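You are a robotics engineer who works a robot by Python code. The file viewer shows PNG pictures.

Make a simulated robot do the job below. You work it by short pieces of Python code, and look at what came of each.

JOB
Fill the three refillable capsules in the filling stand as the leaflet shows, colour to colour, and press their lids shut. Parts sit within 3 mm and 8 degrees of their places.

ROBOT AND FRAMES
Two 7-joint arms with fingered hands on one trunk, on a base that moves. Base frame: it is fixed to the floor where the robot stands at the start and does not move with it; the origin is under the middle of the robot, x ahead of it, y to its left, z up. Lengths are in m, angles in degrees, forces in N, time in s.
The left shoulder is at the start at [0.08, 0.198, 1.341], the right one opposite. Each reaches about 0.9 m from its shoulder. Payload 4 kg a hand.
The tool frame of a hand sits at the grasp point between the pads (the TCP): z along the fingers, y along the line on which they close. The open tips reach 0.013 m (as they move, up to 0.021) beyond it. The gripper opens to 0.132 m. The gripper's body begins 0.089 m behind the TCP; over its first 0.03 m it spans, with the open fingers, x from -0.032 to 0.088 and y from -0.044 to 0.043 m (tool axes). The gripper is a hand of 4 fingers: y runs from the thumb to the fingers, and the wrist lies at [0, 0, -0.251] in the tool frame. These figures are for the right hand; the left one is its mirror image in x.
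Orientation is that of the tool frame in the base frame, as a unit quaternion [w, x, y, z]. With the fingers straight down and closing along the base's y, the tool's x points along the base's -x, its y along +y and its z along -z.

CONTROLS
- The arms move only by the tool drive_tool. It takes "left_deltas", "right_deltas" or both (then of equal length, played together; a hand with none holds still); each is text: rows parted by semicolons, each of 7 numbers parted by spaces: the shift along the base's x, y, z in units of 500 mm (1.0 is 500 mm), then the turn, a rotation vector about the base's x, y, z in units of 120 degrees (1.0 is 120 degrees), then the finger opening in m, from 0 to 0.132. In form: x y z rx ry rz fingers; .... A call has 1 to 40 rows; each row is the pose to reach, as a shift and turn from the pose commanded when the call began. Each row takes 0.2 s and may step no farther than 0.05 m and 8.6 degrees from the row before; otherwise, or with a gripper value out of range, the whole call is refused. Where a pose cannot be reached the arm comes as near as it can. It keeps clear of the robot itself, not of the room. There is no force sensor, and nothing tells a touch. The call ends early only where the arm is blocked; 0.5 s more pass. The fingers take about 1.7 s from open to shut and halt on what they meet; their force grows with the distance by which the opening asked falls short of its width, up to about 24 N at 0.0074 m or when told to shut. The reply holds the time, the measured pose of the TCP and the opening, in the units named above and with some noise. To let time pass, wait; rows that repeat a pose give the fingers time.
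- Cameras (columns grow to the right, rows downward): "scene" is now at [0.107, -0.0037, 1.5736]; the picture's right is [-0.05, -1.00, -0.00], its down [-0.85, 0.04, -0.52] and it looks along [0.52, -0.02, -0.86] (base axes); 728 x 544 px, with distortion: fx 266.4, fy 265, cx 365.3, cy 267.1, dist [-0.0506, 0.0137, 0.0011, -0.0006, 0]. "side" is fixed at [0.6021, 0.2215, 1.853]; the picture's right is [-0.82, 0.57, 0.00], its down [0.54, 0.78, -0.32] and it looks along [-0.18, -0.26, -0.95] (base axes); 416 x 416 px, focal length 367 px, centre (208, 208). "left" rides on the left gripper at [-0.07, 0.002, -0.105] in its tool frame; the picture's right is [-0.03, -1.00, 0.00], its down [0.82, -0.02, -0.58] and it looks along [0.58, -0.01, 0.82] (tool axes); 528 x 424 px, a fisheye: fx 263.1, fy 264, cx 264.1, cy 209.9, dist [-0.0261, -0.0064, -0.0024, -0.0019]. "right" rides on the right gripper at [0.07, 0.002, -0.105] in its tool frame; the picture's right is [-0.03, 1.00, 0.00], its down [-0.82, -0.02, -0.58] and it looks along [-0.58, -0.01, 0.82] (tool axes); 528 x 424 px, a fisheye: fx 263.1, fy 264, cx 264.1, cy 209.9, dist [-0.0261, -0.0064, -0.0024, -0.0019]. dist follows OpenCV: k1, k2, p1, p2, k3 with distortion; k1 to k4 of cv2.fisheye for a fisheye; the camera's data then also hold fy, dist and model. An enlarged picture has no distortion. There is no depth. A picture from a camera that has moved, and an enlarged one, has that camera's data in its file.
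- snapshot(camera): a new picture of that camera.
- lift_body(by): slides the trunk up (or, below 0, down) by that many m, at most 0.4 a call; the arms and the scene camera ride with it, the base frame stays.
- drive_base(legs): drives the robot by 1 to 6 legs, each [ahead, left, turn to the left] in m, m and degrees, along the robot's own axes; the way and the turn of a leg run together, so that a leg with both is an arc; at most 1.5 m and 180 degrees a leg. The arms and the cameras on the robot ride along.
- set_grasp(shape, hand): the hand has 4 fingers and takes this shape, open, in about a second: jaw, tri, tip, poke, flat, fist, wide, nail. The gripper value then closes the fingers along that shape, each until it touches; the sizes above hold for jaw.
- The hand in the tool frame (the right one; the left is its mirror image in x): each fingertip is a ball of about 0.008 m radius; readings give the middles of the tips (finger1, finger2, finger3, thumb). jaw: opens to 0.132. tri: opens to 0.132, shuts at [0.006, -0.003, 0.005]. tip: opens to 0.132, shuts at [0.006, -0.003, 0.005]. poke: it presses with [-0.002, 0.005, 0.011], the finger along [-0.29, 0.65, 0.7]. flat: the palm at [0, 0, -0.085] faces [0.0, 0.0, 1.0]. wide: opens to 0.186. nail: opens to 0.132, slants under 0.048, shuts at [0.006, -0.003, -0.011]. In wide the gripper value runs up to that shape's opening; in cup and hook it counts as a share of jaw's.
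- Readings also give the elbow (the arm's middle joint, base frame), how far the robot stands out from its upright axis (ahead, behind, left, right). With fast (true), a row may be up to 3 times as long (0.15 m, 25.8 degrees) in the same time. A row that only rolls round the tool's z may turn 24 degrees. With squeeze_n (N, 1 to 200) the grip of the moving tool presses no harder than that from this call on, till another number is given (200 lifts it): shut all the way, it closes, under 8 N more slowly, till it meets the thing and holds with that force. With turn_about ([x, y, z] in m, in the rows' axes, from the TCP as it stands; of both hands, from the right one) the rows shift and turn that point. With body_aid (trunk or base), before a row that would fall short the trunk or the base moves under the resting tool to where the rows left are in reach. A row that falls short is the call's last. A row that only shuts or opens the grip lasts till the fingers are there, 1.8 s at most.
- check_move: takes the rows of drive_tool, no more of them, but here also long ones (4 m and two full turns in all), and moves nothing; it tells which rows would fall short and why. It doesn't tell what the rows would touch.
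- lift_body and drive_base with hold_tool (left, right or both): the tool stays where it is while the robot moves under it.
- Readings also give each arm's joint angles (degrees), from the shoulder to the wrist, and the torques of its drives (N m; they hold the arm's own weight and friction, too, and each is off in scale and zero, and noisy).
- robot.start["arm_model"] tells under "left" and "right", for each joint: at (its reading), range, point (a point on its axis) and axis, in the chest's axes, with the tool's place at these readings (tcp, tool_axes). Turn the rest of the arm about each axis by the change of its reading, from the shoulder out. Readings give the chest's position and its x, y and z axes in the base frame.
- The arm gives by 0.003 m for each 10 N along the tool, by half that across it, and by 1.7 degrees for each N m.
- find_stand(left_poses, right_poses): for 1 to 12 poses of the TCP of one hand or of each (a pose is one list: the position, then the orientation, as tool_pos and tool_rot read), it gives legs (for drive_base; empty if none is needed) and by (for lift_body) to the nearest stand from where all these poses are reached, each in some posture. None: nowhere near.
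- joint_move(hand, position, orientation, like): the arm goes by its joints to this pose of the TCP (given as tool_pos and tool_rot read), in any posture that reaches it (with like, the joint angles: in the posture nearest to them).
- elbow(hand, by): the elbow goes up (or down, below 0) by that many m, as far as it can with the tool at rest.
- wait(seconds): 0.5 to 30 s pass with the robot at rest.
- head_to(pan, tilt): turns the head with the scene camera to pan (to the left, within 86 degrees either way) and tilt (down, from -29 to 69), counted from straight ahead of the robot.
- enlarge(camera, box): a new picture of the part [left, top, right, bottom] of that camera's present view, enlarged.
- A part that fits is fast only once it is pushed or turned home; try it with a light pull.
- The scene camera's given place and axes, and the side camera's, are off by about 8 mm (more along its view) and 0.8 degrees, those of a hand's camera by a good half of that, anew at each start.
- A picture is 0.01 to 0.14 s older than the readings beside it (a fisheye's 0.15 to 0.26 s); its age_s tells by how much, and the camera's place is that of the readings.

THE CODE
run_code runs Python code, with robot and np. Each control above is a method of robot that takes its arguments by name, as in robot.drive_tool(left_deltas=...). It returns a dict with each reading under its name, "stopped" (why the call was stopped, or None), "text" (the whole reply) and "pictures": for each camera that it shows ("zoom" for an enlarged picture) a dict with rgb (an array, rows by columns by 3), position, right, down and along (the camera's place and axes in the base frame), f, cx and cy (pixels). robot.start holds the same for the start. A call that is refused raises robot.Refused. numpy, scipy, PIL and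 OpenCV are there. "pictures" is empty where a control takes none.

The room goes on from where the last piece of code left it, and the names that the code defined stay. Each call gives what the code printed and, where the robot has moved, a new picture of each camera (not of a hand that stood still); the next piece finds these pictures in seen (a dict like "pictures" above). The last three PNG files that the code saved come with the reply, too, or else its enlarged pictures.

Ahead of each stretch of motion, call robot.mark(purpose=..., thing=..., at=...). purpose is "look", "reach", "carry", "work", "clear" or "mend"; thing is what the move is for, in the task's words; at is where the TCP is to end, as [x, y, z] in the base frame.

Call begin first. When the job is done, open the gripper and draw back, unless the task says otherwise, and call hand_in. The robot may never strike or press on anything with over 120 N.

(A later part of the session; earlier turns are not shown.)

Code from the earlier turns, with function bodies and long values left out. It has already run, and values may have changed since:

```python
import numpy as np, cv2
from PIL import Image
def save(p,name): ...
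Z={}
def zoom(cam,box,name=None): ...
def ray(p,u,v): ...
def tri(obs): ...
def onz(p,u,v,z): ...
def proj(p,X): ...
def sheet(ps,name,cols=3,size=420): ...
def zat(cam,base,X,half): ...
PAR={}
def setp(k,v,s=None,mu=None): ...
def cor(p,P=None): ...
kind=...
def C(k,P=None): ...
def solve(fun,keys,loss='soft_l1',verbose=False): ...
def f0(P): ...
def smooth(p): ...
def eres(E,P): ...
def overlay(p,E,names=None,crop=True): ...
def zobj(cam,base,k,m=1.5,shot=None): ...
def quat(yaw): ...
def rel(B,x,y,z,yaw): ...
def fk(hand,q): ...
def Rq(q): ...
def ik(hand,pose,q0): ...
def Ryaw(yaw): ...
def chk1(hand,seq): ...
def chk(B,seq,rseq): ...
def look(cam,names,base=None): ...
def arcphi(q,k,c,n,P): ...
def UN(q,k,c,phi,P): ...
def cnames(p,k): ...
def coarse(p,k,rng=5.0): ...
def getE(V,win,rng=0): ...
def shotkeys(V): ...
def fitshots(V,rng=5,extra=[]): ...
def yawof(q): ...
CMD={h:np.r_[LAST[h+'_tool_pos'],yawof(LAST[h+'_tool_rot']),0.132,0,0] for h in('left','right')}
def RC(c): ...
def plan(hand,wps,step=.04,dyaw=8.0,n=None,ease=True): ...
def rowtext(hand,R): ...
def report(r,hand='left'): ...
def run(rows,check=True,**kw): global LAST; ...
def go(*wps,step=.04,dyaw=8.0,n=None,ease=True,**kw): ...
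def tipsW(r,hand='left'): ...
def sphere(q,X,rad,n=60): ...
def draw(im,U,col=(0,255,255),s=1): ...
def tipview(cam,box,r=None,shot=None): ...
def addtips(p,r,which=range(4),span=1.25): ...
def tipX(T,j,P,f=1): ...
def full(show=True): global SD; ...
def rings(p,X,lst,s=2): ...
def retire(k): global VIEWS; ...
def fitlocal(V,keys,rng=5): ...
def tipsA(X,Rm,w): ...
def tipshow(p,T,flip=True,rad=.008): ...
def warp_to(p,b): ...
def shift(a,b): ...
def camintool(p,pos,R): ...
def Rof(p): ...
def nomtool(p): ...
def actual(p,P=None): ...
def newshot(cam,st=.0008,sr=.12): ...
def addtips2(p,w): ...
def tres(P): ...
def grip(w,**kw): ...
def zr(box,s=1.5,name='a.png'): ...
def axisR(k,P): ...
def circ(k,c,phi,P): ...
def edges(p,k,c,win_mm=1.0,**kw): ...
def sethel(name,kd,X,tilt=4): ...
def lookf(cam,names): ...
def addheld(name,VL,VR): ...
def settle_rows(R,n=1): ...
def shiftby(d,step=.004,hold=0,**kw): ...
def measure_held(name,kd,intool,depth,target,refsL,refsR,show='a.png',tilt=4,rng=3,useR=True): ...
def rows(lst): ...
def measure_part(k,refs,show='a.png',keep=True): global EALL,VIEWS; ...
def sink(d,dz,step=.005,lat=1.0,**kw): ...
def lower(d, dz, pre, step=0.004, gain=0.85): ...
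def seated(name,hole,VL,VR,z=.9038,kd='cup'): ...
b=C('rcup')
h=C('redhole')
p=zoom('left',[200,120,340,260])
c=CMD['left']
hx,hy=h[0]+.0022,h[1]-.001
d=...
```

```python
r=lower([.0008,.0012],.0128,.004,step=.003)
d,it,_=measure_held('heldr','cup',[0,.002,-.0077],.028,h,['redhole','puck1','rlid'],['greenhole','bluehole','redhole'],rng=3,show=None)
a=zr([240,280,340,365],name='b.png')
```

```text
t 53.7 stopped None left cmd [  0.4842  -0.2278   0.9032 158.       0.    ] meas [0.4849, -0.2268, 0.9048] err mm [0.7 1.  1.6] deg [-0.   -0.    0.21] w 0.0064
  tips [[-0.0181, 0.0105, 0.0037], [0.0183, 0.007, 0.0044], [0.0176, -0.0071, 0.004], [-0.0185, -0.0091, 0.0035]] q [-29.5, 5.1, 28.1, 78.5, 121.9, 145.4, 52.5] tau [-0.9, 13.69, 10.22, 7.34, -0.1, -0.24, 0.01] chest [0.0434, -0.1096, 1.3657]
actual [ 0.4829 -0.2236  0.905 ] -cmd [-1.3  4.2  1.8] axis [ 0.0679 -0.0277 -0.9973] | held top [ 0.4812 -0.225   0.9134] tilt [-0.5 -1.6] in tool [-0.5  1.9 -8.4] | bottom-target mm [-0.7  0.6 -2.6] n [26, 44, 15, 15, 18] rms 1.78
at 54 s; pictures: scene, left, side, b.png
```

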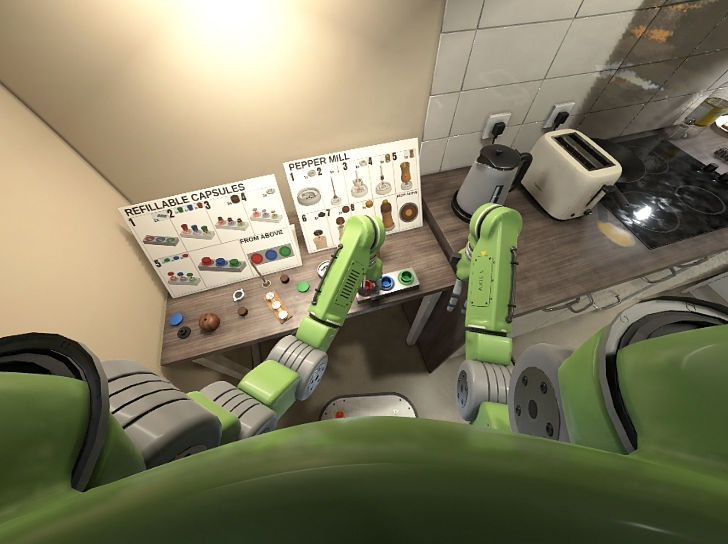

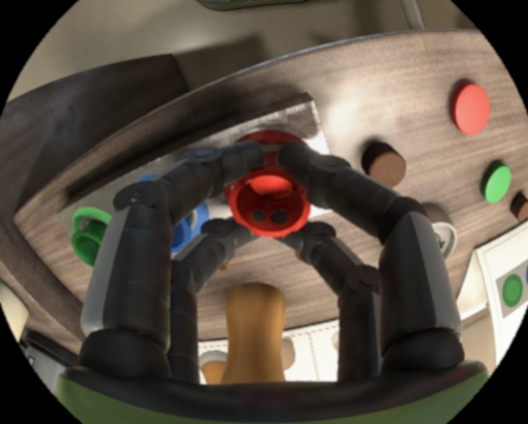

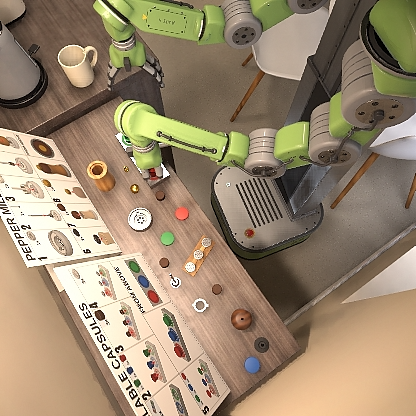

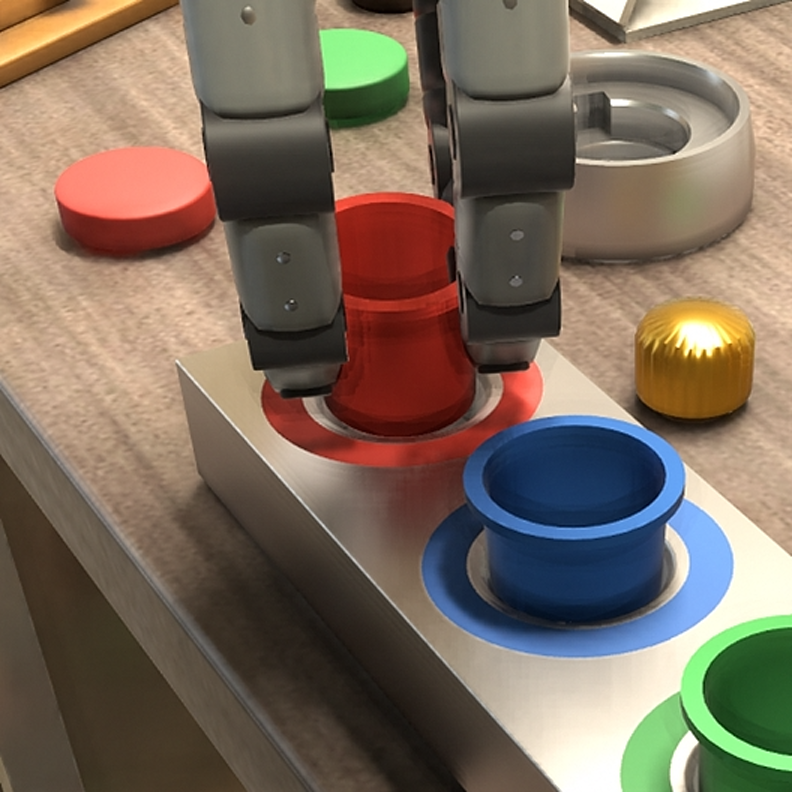

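```python
c=CMD['left']; robot.mark(purpose='clear',thing='red capsule',at=[float(c[0]),float(c[1]),float(c[2]+.025)])
r=run({'left':rows([(0,0,.0005,.011),(0,0,.001,.016),(0,0,.002,.022),(0,0,.003,.028),(0,0,.005,.032),(0,0,.009,.032),(0,0,.014,.032),(0,0,.02,.032),(0,0,.026,.032)])})
VL=lookf('left',['redhole','puck1','rlid']); VR=lookf('right',['greenhole','bluehole','redhole'])
EL=fitlocal(VL,shotkeys(VL),2); fitlocal(VR,shotkeys(VR),3); print(actual(VL[0][0])); VH,EH=seated('heldr','redhole',VL,VR); sheet([overlay(p,EH+EL) for p,k in VH+VL],'a.png',5,300)
```

```text
t 56.5 stopped None left cmd [  0.4842  -0.2278   0.9292 158.       0.032 ] meas [0.4849, -0.2263, 0.9301] err mm [0.7 1.5 0.9] deg [-0.  -0.   0.1] w 0.0324
  tips [[-0.0185, 0.024, 0.0053], [0.0181, 0.0246, 0.0057], [0.0185, -0.0239, 0.0048], [-0.0187, -0.0244, 0.0047]] q [-29.6, 3.3, 34.4, 77.0, 115.9, 152.7, 46.6] tau [-1.12, 15.02, 11.62, 8.06, 0.05, -0.13, -0.01] chest [0.0435, -0.1093, 1.3656]
(array([ 0.4819, -0.2241,  0.9283]), array([[ 0.9276, -0.3735, -0.0032],
       [-0.3735, -0.9276,  0.0003],
       [-0.0031,  0.001 , -1.    ]]))
heldr top - hole [ 0.4 -0.4 15.6] tilt [-0.1  0.2]
at 56 s; pictures: scene, left, side, a.png
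```

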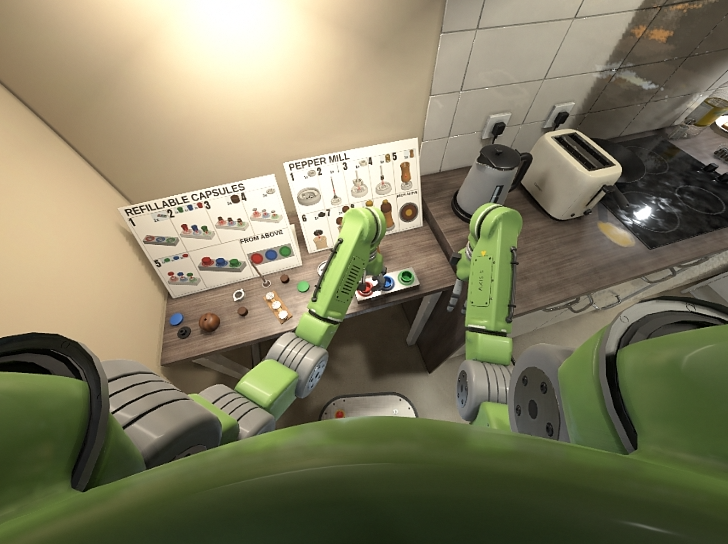

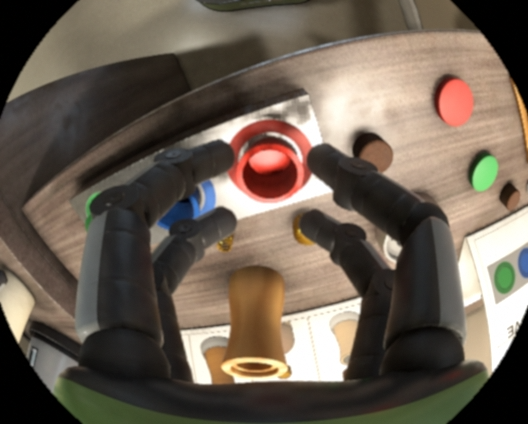

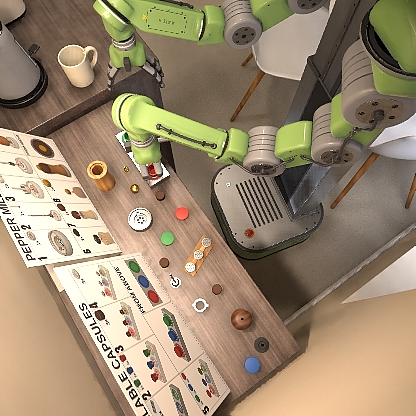

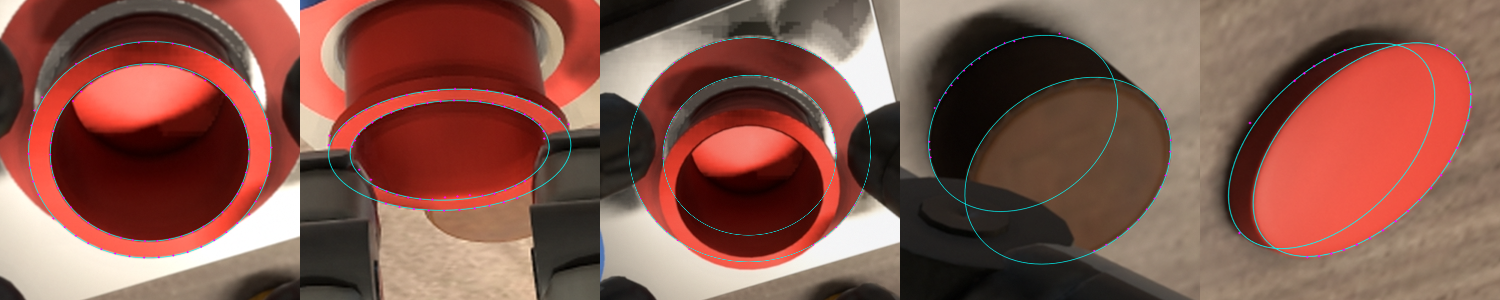

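```python
kind['rseat']='cup'; PAR['rseat.x'],PAR['rseat.y'],PAR['rseat.z']=C('heldr')
b=C('puck1'); robot.mark(purpose='reach',thing='coffee plug',at=[float(b[0]),float(b[1]),.882])
r=go((.495,-.19,.936,125),(b[0]+.002,b[1]-.001,.928,96),(b[0]+.002,b[1]-.001,.912,90),step=.03)
d,V=measure_part('puck1',['redhole','rlid'])
```

```text
t 59.1 stopped None left cmd [ 0.508  -0.1591  0.912  90.      0.032 ] meas [0.5071, -0.1574, 0.9125] err mm [-0.9  1.7  0.5] deg [-0.08  0.08  0.16] w 0.0324
  tips [[-0.0185, 0.024, 0.0053], [0.0181, 0.0246, 0.0057], [0.0185, -0.0239, 0.0048], [-0.0187, -0.0244, 0.0047]] q [-20.0, -8.4, 48.3, 70.0, 124.9, 141.7, -22.1] tau [-1.05, 12.55, 12.45, 8.19, 0.0, -0.1, -0.02] chest [0.0434, -0.109, 1.3656]
actual [ 0.5096 -0.1562  0.9138] -cmd [1.7 2.9 1.8] axis [-0.0007 -0.0012 -1.    ] | part top - grasp centre mm [ -1.8  -0.7 -34.1] map [ 0.506  -0.1581  0.8797] seen [ 0.506  -0.1581  0.8797] rms 0.67
at 59 s; pictures: scene, left, side, a.png
```

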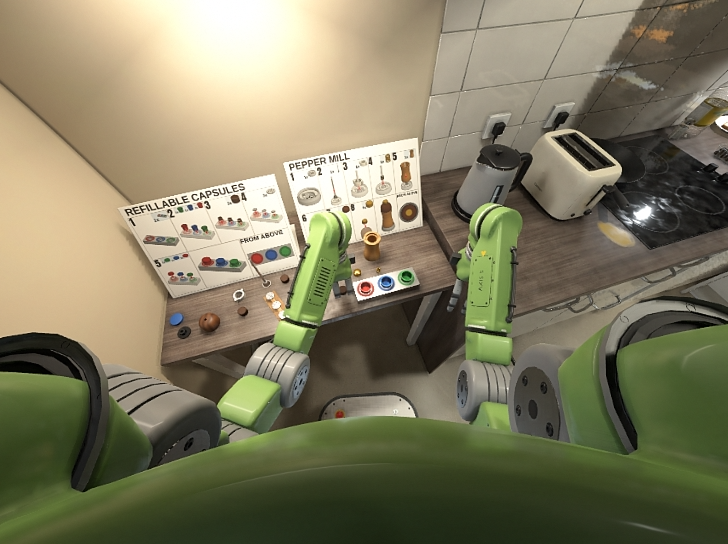

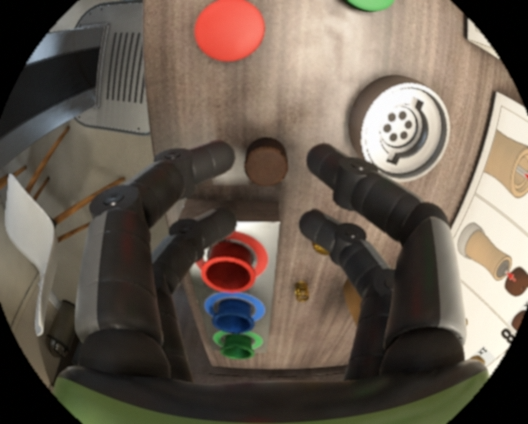

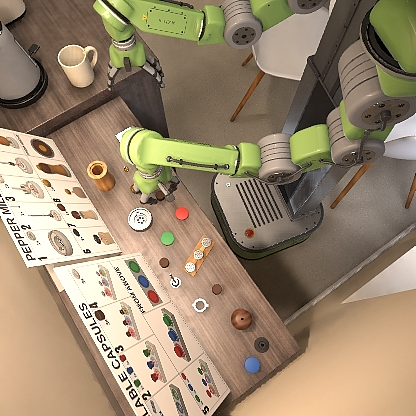

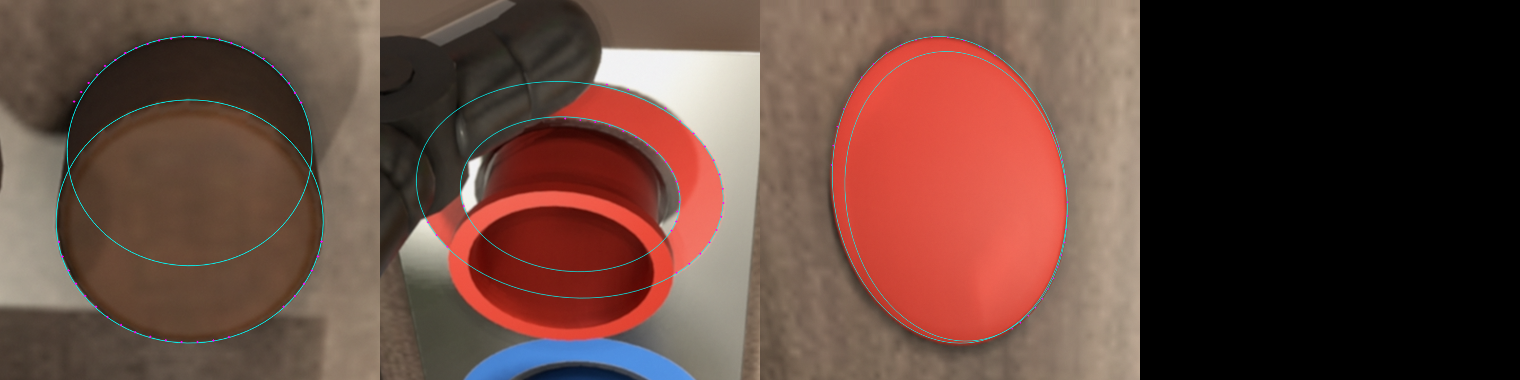

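```python
r=sink(d,d[2]+.0022,lat=.6,step=.005)
d,V=measure_part('puck1',['rlid'],keep=False,show=None)
p=zoom('left',[200,120,340,260]); ph=zoom('scene',[315,262,375,307]); sheet([p,ph],'a.png',2,700)
```

```text
t 61.2 stopped None left cmd [ 0.5069 -0.1596  0.8801 90.      0.032 ] meas [0.5074, -0.1584, 0.8812] err mm [0.5 1.2 1.1] deg [-0.08  0.08  0.16] w 0.0324
  tips [[-0.0185, 0.024, 0.0053], [0.0181, 0.0246, 0.0057], [0.0185, -0.0239, 0.0048], [-0.0187, -0.0244, 0.0047]] q [-20.3, -6.9, 42.0, 71.0, 130.0, 134.6, -16.6] tau [-1.31, 12.33, 12.02, 8.75, 0.1, -0.16, 0.02] chest [0.0436, -0.109, 1.3656]
actual [ 0.5078 -0.1566  0.8832] -cmd [0.9 2.9 3.1] axis [ 0.0002 -0.0003 -1.    ] | part top - grasp centre mm [ 0.1 -0.3 -3.5] map [ 0.506  -0.1581  0.8797] seen [ 0.506  -0.1581  0.8797] rms 0.65
at 61 s; pictures: scene, left, side, a.png
```

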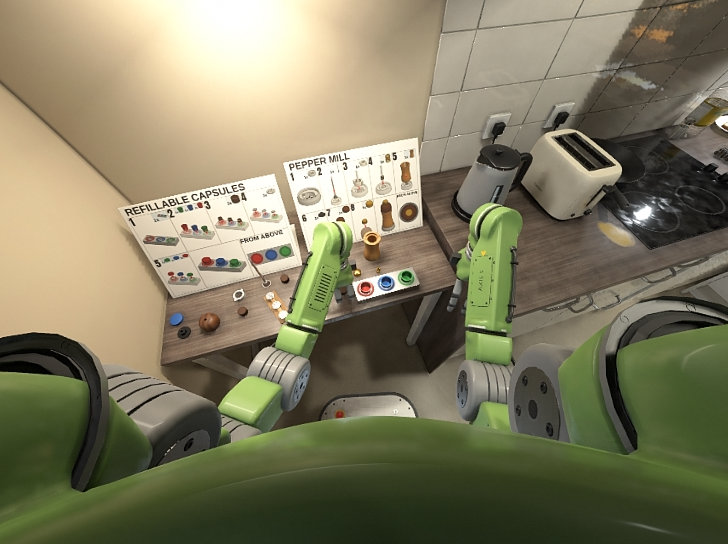

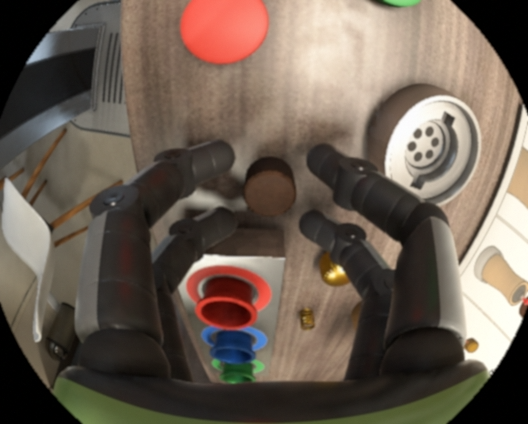

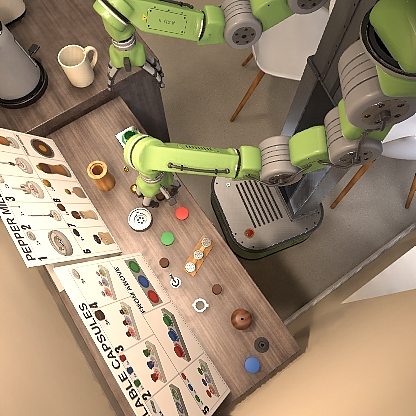

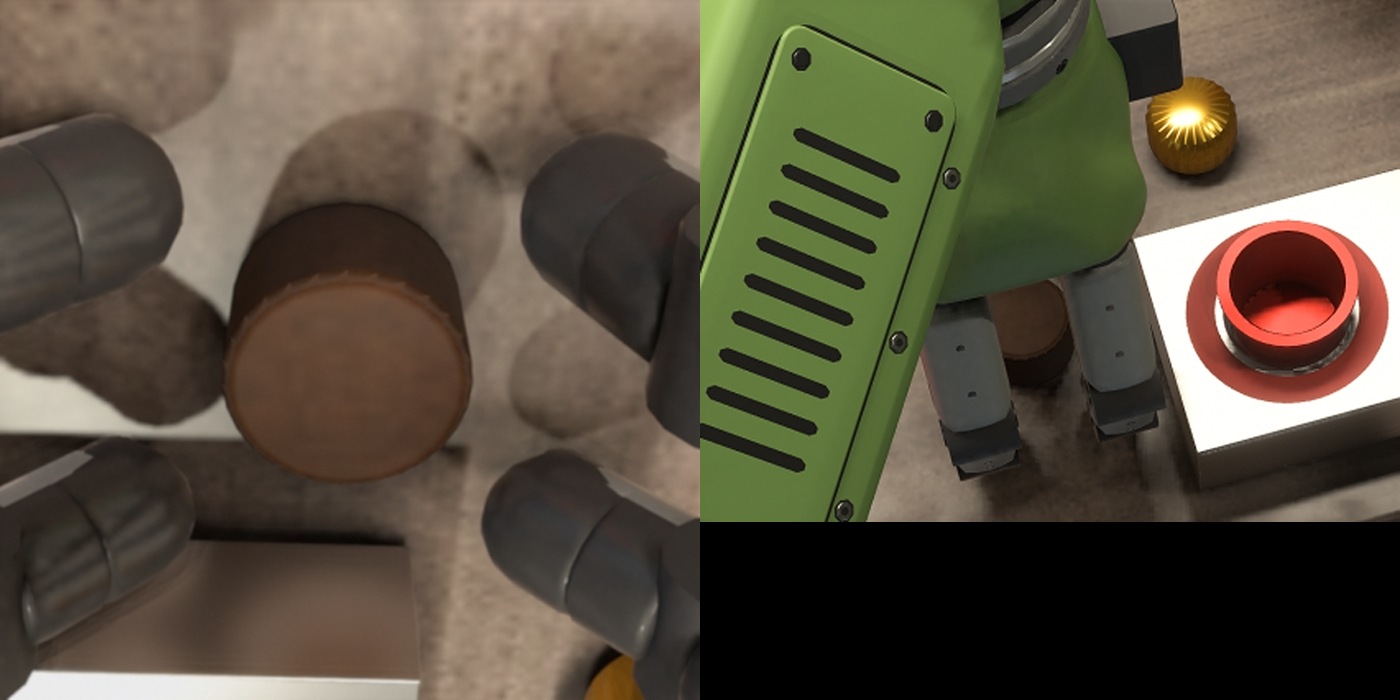

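```python
r=run({'left':rows([(0,0,-.0006,.026),(0,0,-.0006,0)])},check=False,squeeze_n=8)
retire('puck1'); robot.mark(purpose='carry',thing='coffee plug',at=[float(C('rseat')[0]),float(C('rseat')[1]),.92])
p1=zoom('left',[200,120,340,260])
r=run({'left':rows([(0,0,.003,0),(0,0,.008,0),(0,0,.015,0),(0,0,.024,0),(0,0,.034,0)])})
p=zoom('left',[200,120,340,260]); sheet([p1,p,zr([250,310,340,380],name=None)],'a.png',3,520)
```

```text
t 63.6 stopped None left cmd [ 0.5069 -0.1596  0.8795 90.      0.    ] meas [0.5073, -0.1581, 0.881] err mm [0.4 1.5 1.5] deg [-0.08 -0.08  0.16] w 0.0002
  tips [[-0.0173, 0.0074, 0.0041], [0.0178, 0.0058, 0.0052], [0.0186, -0.0053, 0.0062], [-0.0187, -0.0053, 0.0046]] q [-20.2, -6.9, 42.0, 71.1, 130.0, 134.5, -16.6] tau [-1.15, 12.4, 11.84, 8.68, 0.02, -0.19, -0.01] chest [0.0436, -0.109, 1.3656]
t 65.0 stopped None left cmd [ 0.5069 -0.1596  0.9135 90.      0.    ] meas [0.5065, -0.1573, 0.9152] err mm [-0.4  2.3  1.7] deg [-0.   -0.16  0.16] w 0.0002
  tips [[-0.0173, 0.0074, 0.0041], [0.0178, 0.0058, 0.0052], [0.0186, -0.0053, 0.0062], [-0.0187, -0.0053, 0.0046]] q [-20.2, -9.0, 48.9, 70.5, 124.2, 142.6, -22.4] tau [-0.98, 13.02, 12.27, 7.94, -0.01, -0.16, -0.02] chest [0.0435, -0.109, 1.3656]
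at 65 s; pictures: scene, left, side, a.png
```

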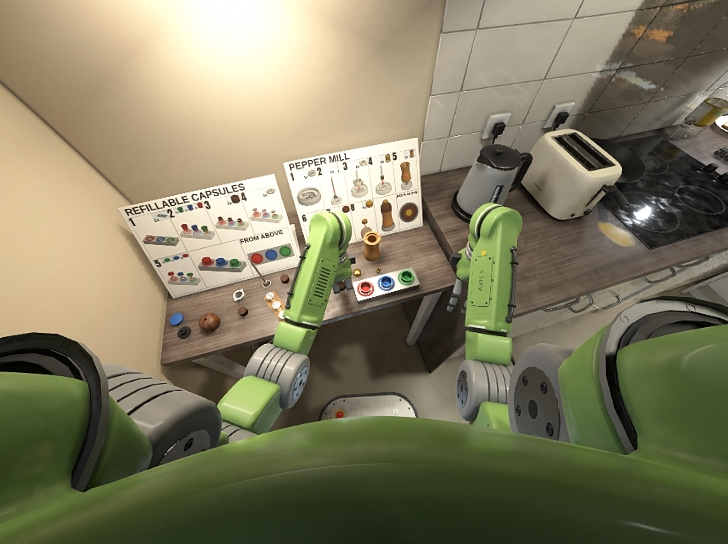

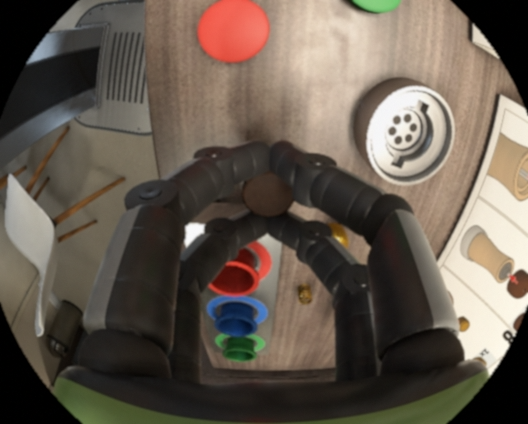

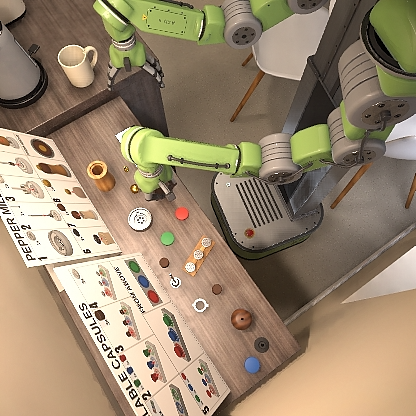

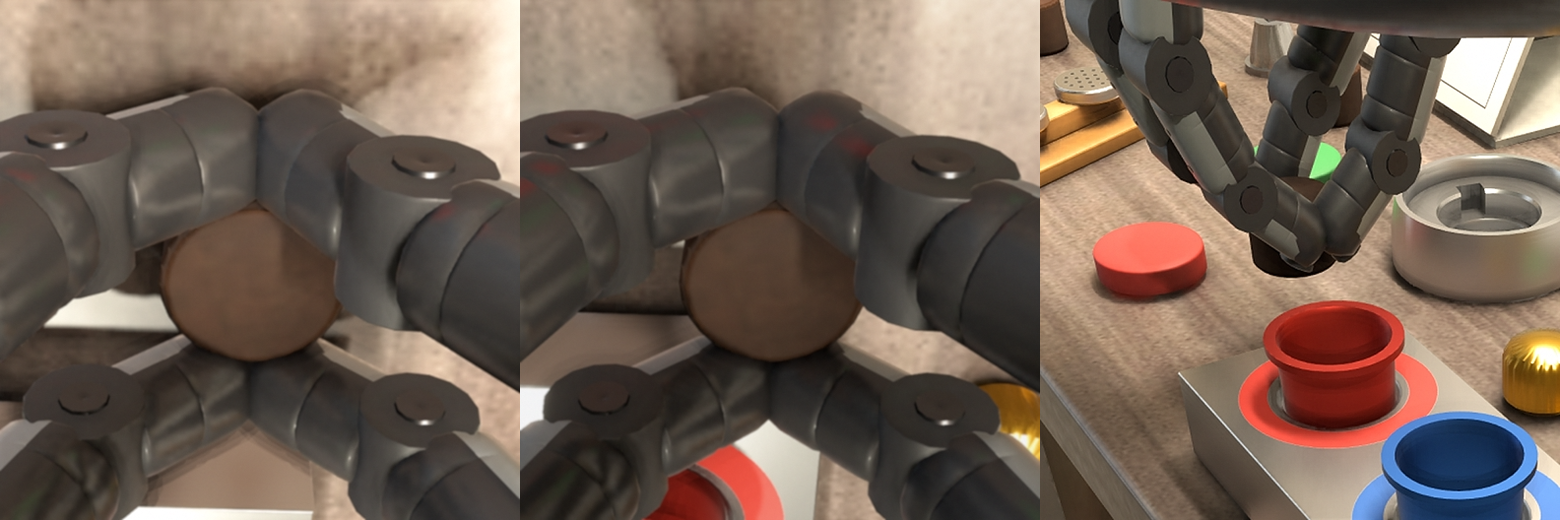

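```python
for n_,s_ in (('g','gseat'),('b','bseat'),('r','rseat')): pass
cn0=cnames
def cnames(p,k):
    if k.endswith('seat'): return ['ro','ri']
    return cn0(p,k)
h=C('rseat'); c=CMD['left']; hx,hy=h[0]+.0015,h[1]-.0015
r=run({'left':settle_rows(plan('left',[(c[0]-.002,c[1]-.004,.932,100),(hx+.003,hy+.012,.938,138),(hx,hy,.9285,150)],step=.02),1)})
d,it,_=measure_held('heldp','puck',[.001,.002,.002],.018,h,['rlid','glid','redhole'],['greenhole','bluehole','redhole'],rng=3)
a=zr([250,300,330,370],name='b.png')
```

```text
t 67.2 stopped None left cmd [  0.4846  -0.2277   0.9285 150.       0.    ] meas [0.4852, -0.2272, 0.9294] err mm [0.6 0.5 0.9] deg [-0.13  0.39 -0.02] w 0.0002
  tips [[-0.0173, 0.0074, 0.0041], [0.0178, 0.0058, 0.0052], [0.0178, -0.0045, 0.0046], [-0.0187, -0.0053, 0.0046]] q [-29.3, 3.3, 34.7, 76.5, 116.4, 152.4, 38.7] tau [-1.12, 15.04, 12.22, 7.85, 0.1, -0.14, -0.04] chest [0.0436, -0.1094, 1.3656]
actual [ 0.4836 -0.2238  0.9305] -cmd [-1.   3.9  2. ] axis [-0.0058  0.002  -1.    ] | held top [ 0.4829 -0.2264  0.9281] tilt [ 0.4 -0.9] in tool [0.7 2.6 2.4] | bottom-target mm [ 0.1 -0.1  6.5] n [17, 0, 15, 24] rms 0.42
at 67 s; pictures: scene, left, side, a.png, b.png
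```

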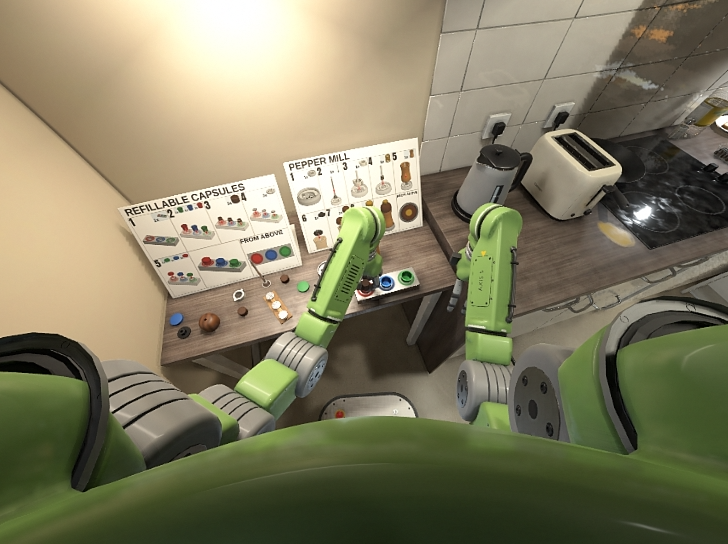

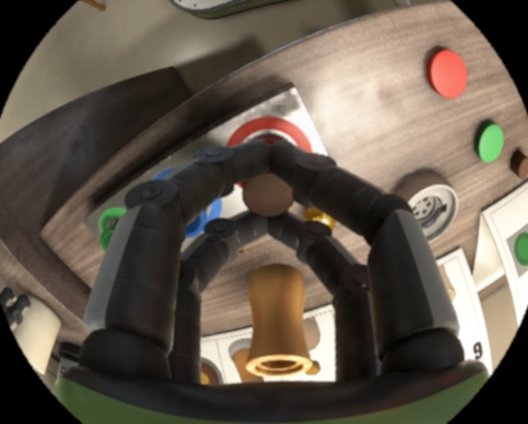

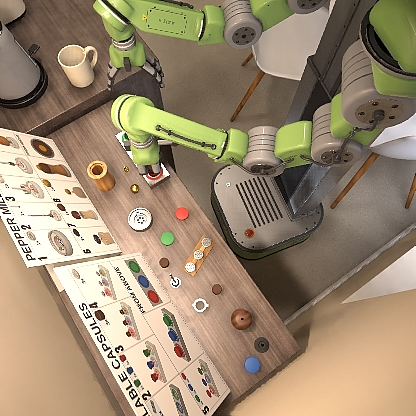

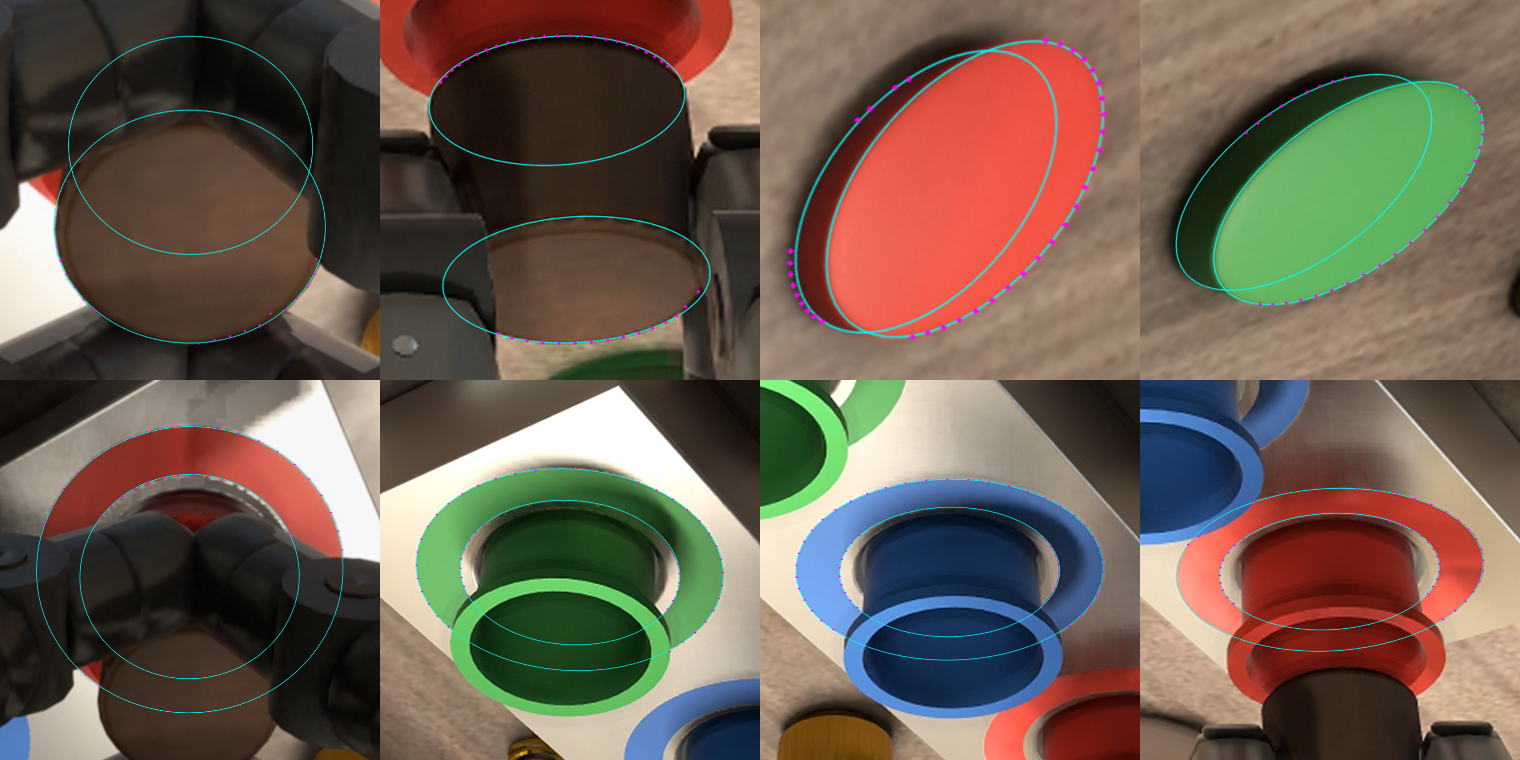

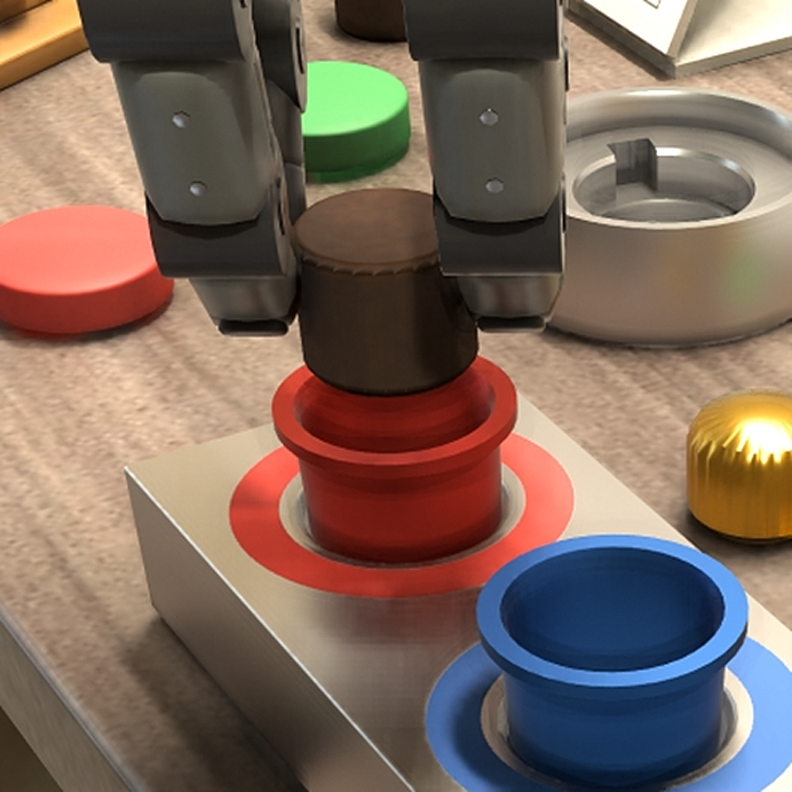

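```python
r=lower([0,0],.0107,.003,step=.003)
a1=zr([250,300,330,370],name=None)
d,it,_=measure_held('heldp','puck',[.001,.0026,.0024],.018,h,['rlid','glid','redhole'],['greenhole','bluehole','redhole'],rng=2,show=None)
Image.fromarray(a1).save('a.png')
```

```text
t 68.5 stopped None left cmd [  0.4846  -0.2277   0.9178 150.       0.    ] meas [0.4852, -0.2252, 0.9201] err mm [0.6 2.5 2.3] deg [ 0.06  0.22 -0.02] w 0.0002
  tips [[-0.0173, 0.0074, 0.0041], [0.0178, 0.0058, 0.0052], [0.0178, -0.0045, 0.0046], [-0.0187, -0.0053, 0.0046]] q [-29.3, 4.2, 31.7, 77.3, 118.9, 149.3, 41.1] tau [-1.09, 14.9, 11.67, 8.28, 0.14, -0.19, 0.04] chest [0.0436, -0.1093, 1.3656]
actual [ 0.4833 -0.2235  0.9207] -cmd [-1.3  4.2  2.9] axis [-0.0071  0.0002 -1.    ] | held top [ 0.4826 -0.2257  0.9192] tilt [-2.7  1.8] in tool [0.5 2.2 1.5] | bottom-target mm [-1.1 -0.3 -2.4] n [15, 0, 16, 24] rms 0.73
at 69 s; pictures: scene, left, side, a.png
```

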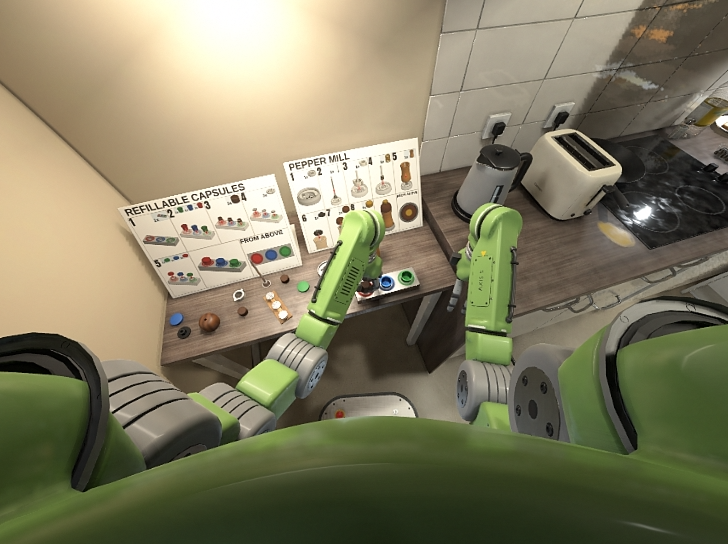

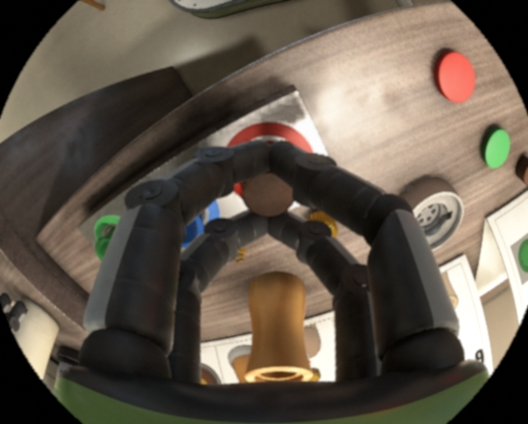

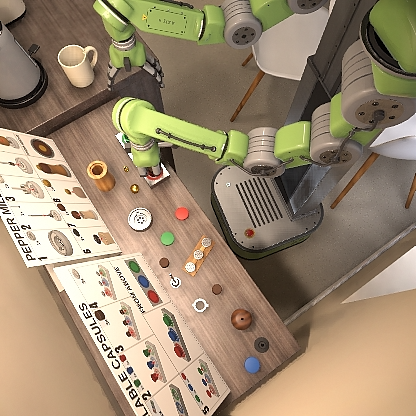

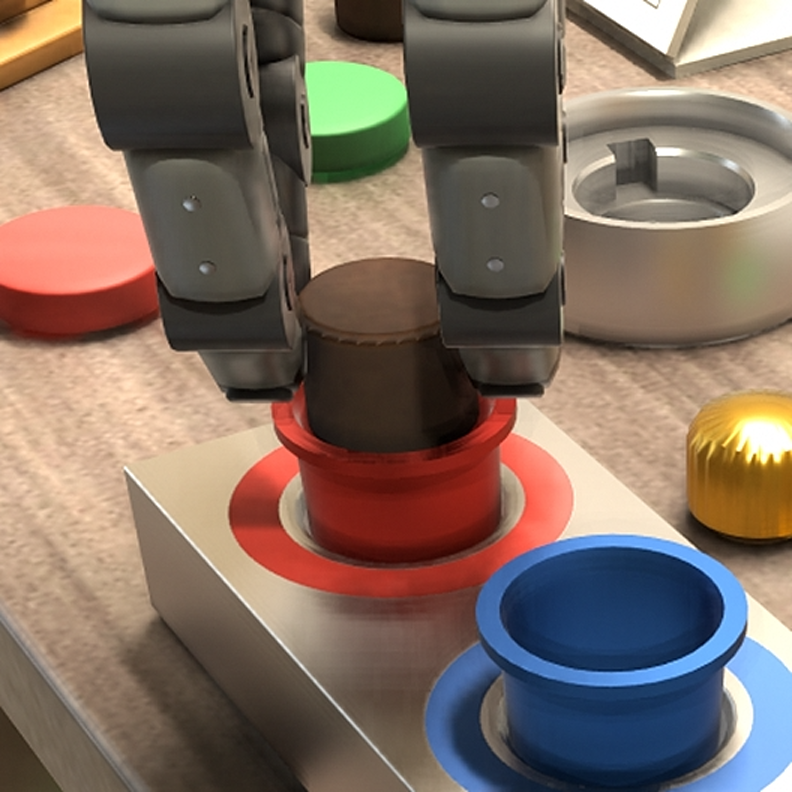

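```python
c=CMD['left']; robot.mark(purpose='clear',thing='coffee plug',at=[float(c[0]),float(c[1]),float(c[2]+.012)])
r=run({'left':rows([(0,0,-.0008,.004),(0,0,-.0008,.008),(0,0,-.0005,.013),(0,0,.001,.02),(0,0,.005,.026),(0,0,.012,.032)])})
p=zoom('left',[215,115,325,225]); sheet([p,zr([250,300,330,370],name=None)],'a.png',2,700)
```

```text
t 71.0 stopped None left cmd [  0.4846  -0.2277   0.9298 150.       0.032 ] meas [0.4846, -0.2255, 0.9309] err mm [0.  2.2 1.1] deg [ 0.06  0.22 -0.02] w 0.0313
  tips [[-0.0185, 0.0238, 0.0047], [0.0175, 0.0232, 0.005], [0.0184, -0.0235, 0.0046], [-0.0184, -0.0241, 0.0043]] q [-29.4, 3.1, 35.0, 76.5, 115.9, 152.9, 38.2] tau [-1.29, 15.02, 11.75, 7.69, 0.05, -0.1, -0.05] chest [0.0435, -0.1093, 1.3656]
at 71 s; pictures: scene, left, side, a.png
```

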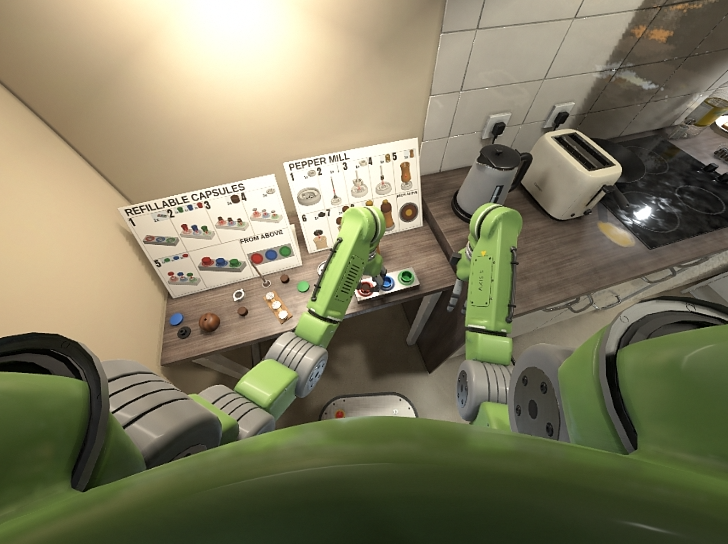

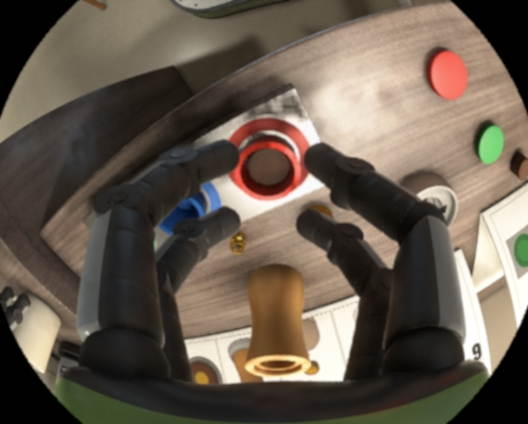

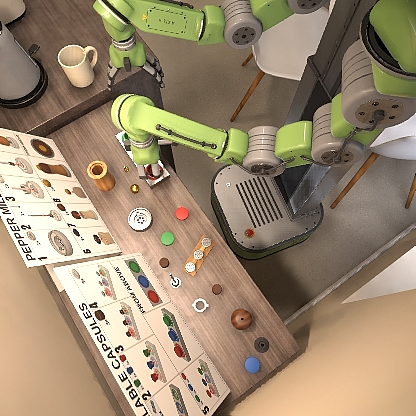

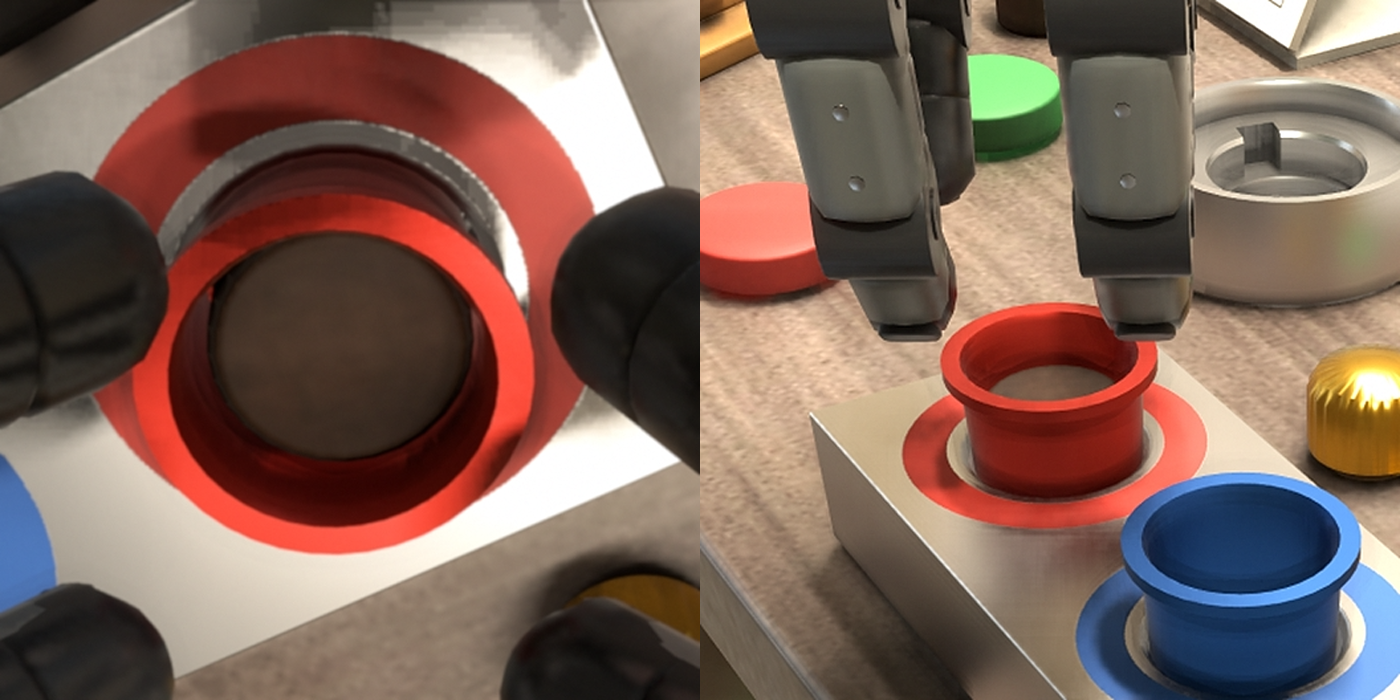

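```python
def inside(name,kd,seat,hole,dz,refsL,show=None):
    VL=lookf('left',[seat]+refsL); VR=lookf('right',['greenhole','bluehole','redhole'])
    EL=fitlocal(VL,shotkeys(VL),2); ER=fitlocal(VR,shotkeys(VR),2)
    hk=sethel(name,kd,C(seat)+[0,0,dz],3); VH=addheld(name,VL,VR)
    for p,k in VH: p['toponly']=True; p['fing']=False
    EH=fitlocal(VH,hk,1.5); print(name,'top - rim',np.round((C(name)-C(seat))*1000,1),'tilt',np.round(np.degrees([PAR[name+'.tx'],PAR[name+'.ty']]),1))
    if show: sheet([overlay(p,EH+EL) for p,k in VH+VL[:1]],show,3,450)
def cnames(p,k):
    if k.endswith('seat'): return ['ro','ri']
    if p.get('toponly'): return ['top']
    return cn0(p,k)
inside('heldp','puck','rseat','redhole',-.008,['redhole','rlid'],show='b.png')
cz={k:cor(dict(p,shot='S1' if p['cam']=='scene' else None)) for k,p in Z.items()}
SH=tri([(cz['s3'],50,227),(cz['h1'],38,14)])[0]; print('shaft',SH,tri([(cz['s3'],76,268),(cz['h1'],68,188)]),'leaflet',onz(cz['h1'],278,128,.865),onz(cz['h1'],5,143,.865))
b=C('puck2'); robot.mark(purpose='reach',thing='coffee plug',at=[float(b[0]),float(b[1]),.882])
r=go((.495,-.20,.942,165),(.56,-.075,.94,235,.028),(b[0]-.002,b[1]-.016,.925,264,.026),(b[0]-.001,b[1]-.003,.911,266,.026),step=.025)
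d,V=measure_part('puck2',['glid','sv2'])
```

```text
heldp top - rim [ 0.2  0.4 -8.5] tilt [ 2.  -0.7]
shaft [0.6045 0.0718 1.0153] (array([0.6051, 0.0726, 0.8654]), [0.1, 0.1]) leaflet [ 0.6397 -0.0512  0.865 ] [0.6402 0.1094 0.865 ]
t 75.4 stopped None left cmd [  0.5996   0.0086   0.911  266.       0.026 ] meas [0.6003, 0.0109, 0.9118] err mm [0.7 2.3 0.8] deg [-0.07  0.25 -0.13] w 0.0268
  tips [[-0.0179, 0.0213, 0.0048], [0.0181, 0.0209, 0.0052], [0.0183, -0.0205, 0.0048], [-0.0179, -0.0212, 0.0052]] q [5.6, 14.2, 11.5, 89.4, 114.8, 154.1, 118.0] tau [-1.39, 15.11, 10.91, 8.39, 0.02, -0.13, -0.03] chest [0.0442, -0.1071, 1.3659]
actual [0.5981 0.0107 0.9127] -cmd [-1.6  2.1  1.7] axis [-0.0034 -0.0039 -1.    ] | part top - grasp centre mm [  0.7  -0.1 -33. ] map [0.6006 0.0116 0.8797] seen [0.6007 0.0116 0.8797] rms 0.5
at 75 s; pictures: scene, left, side, b.png, a.png
```

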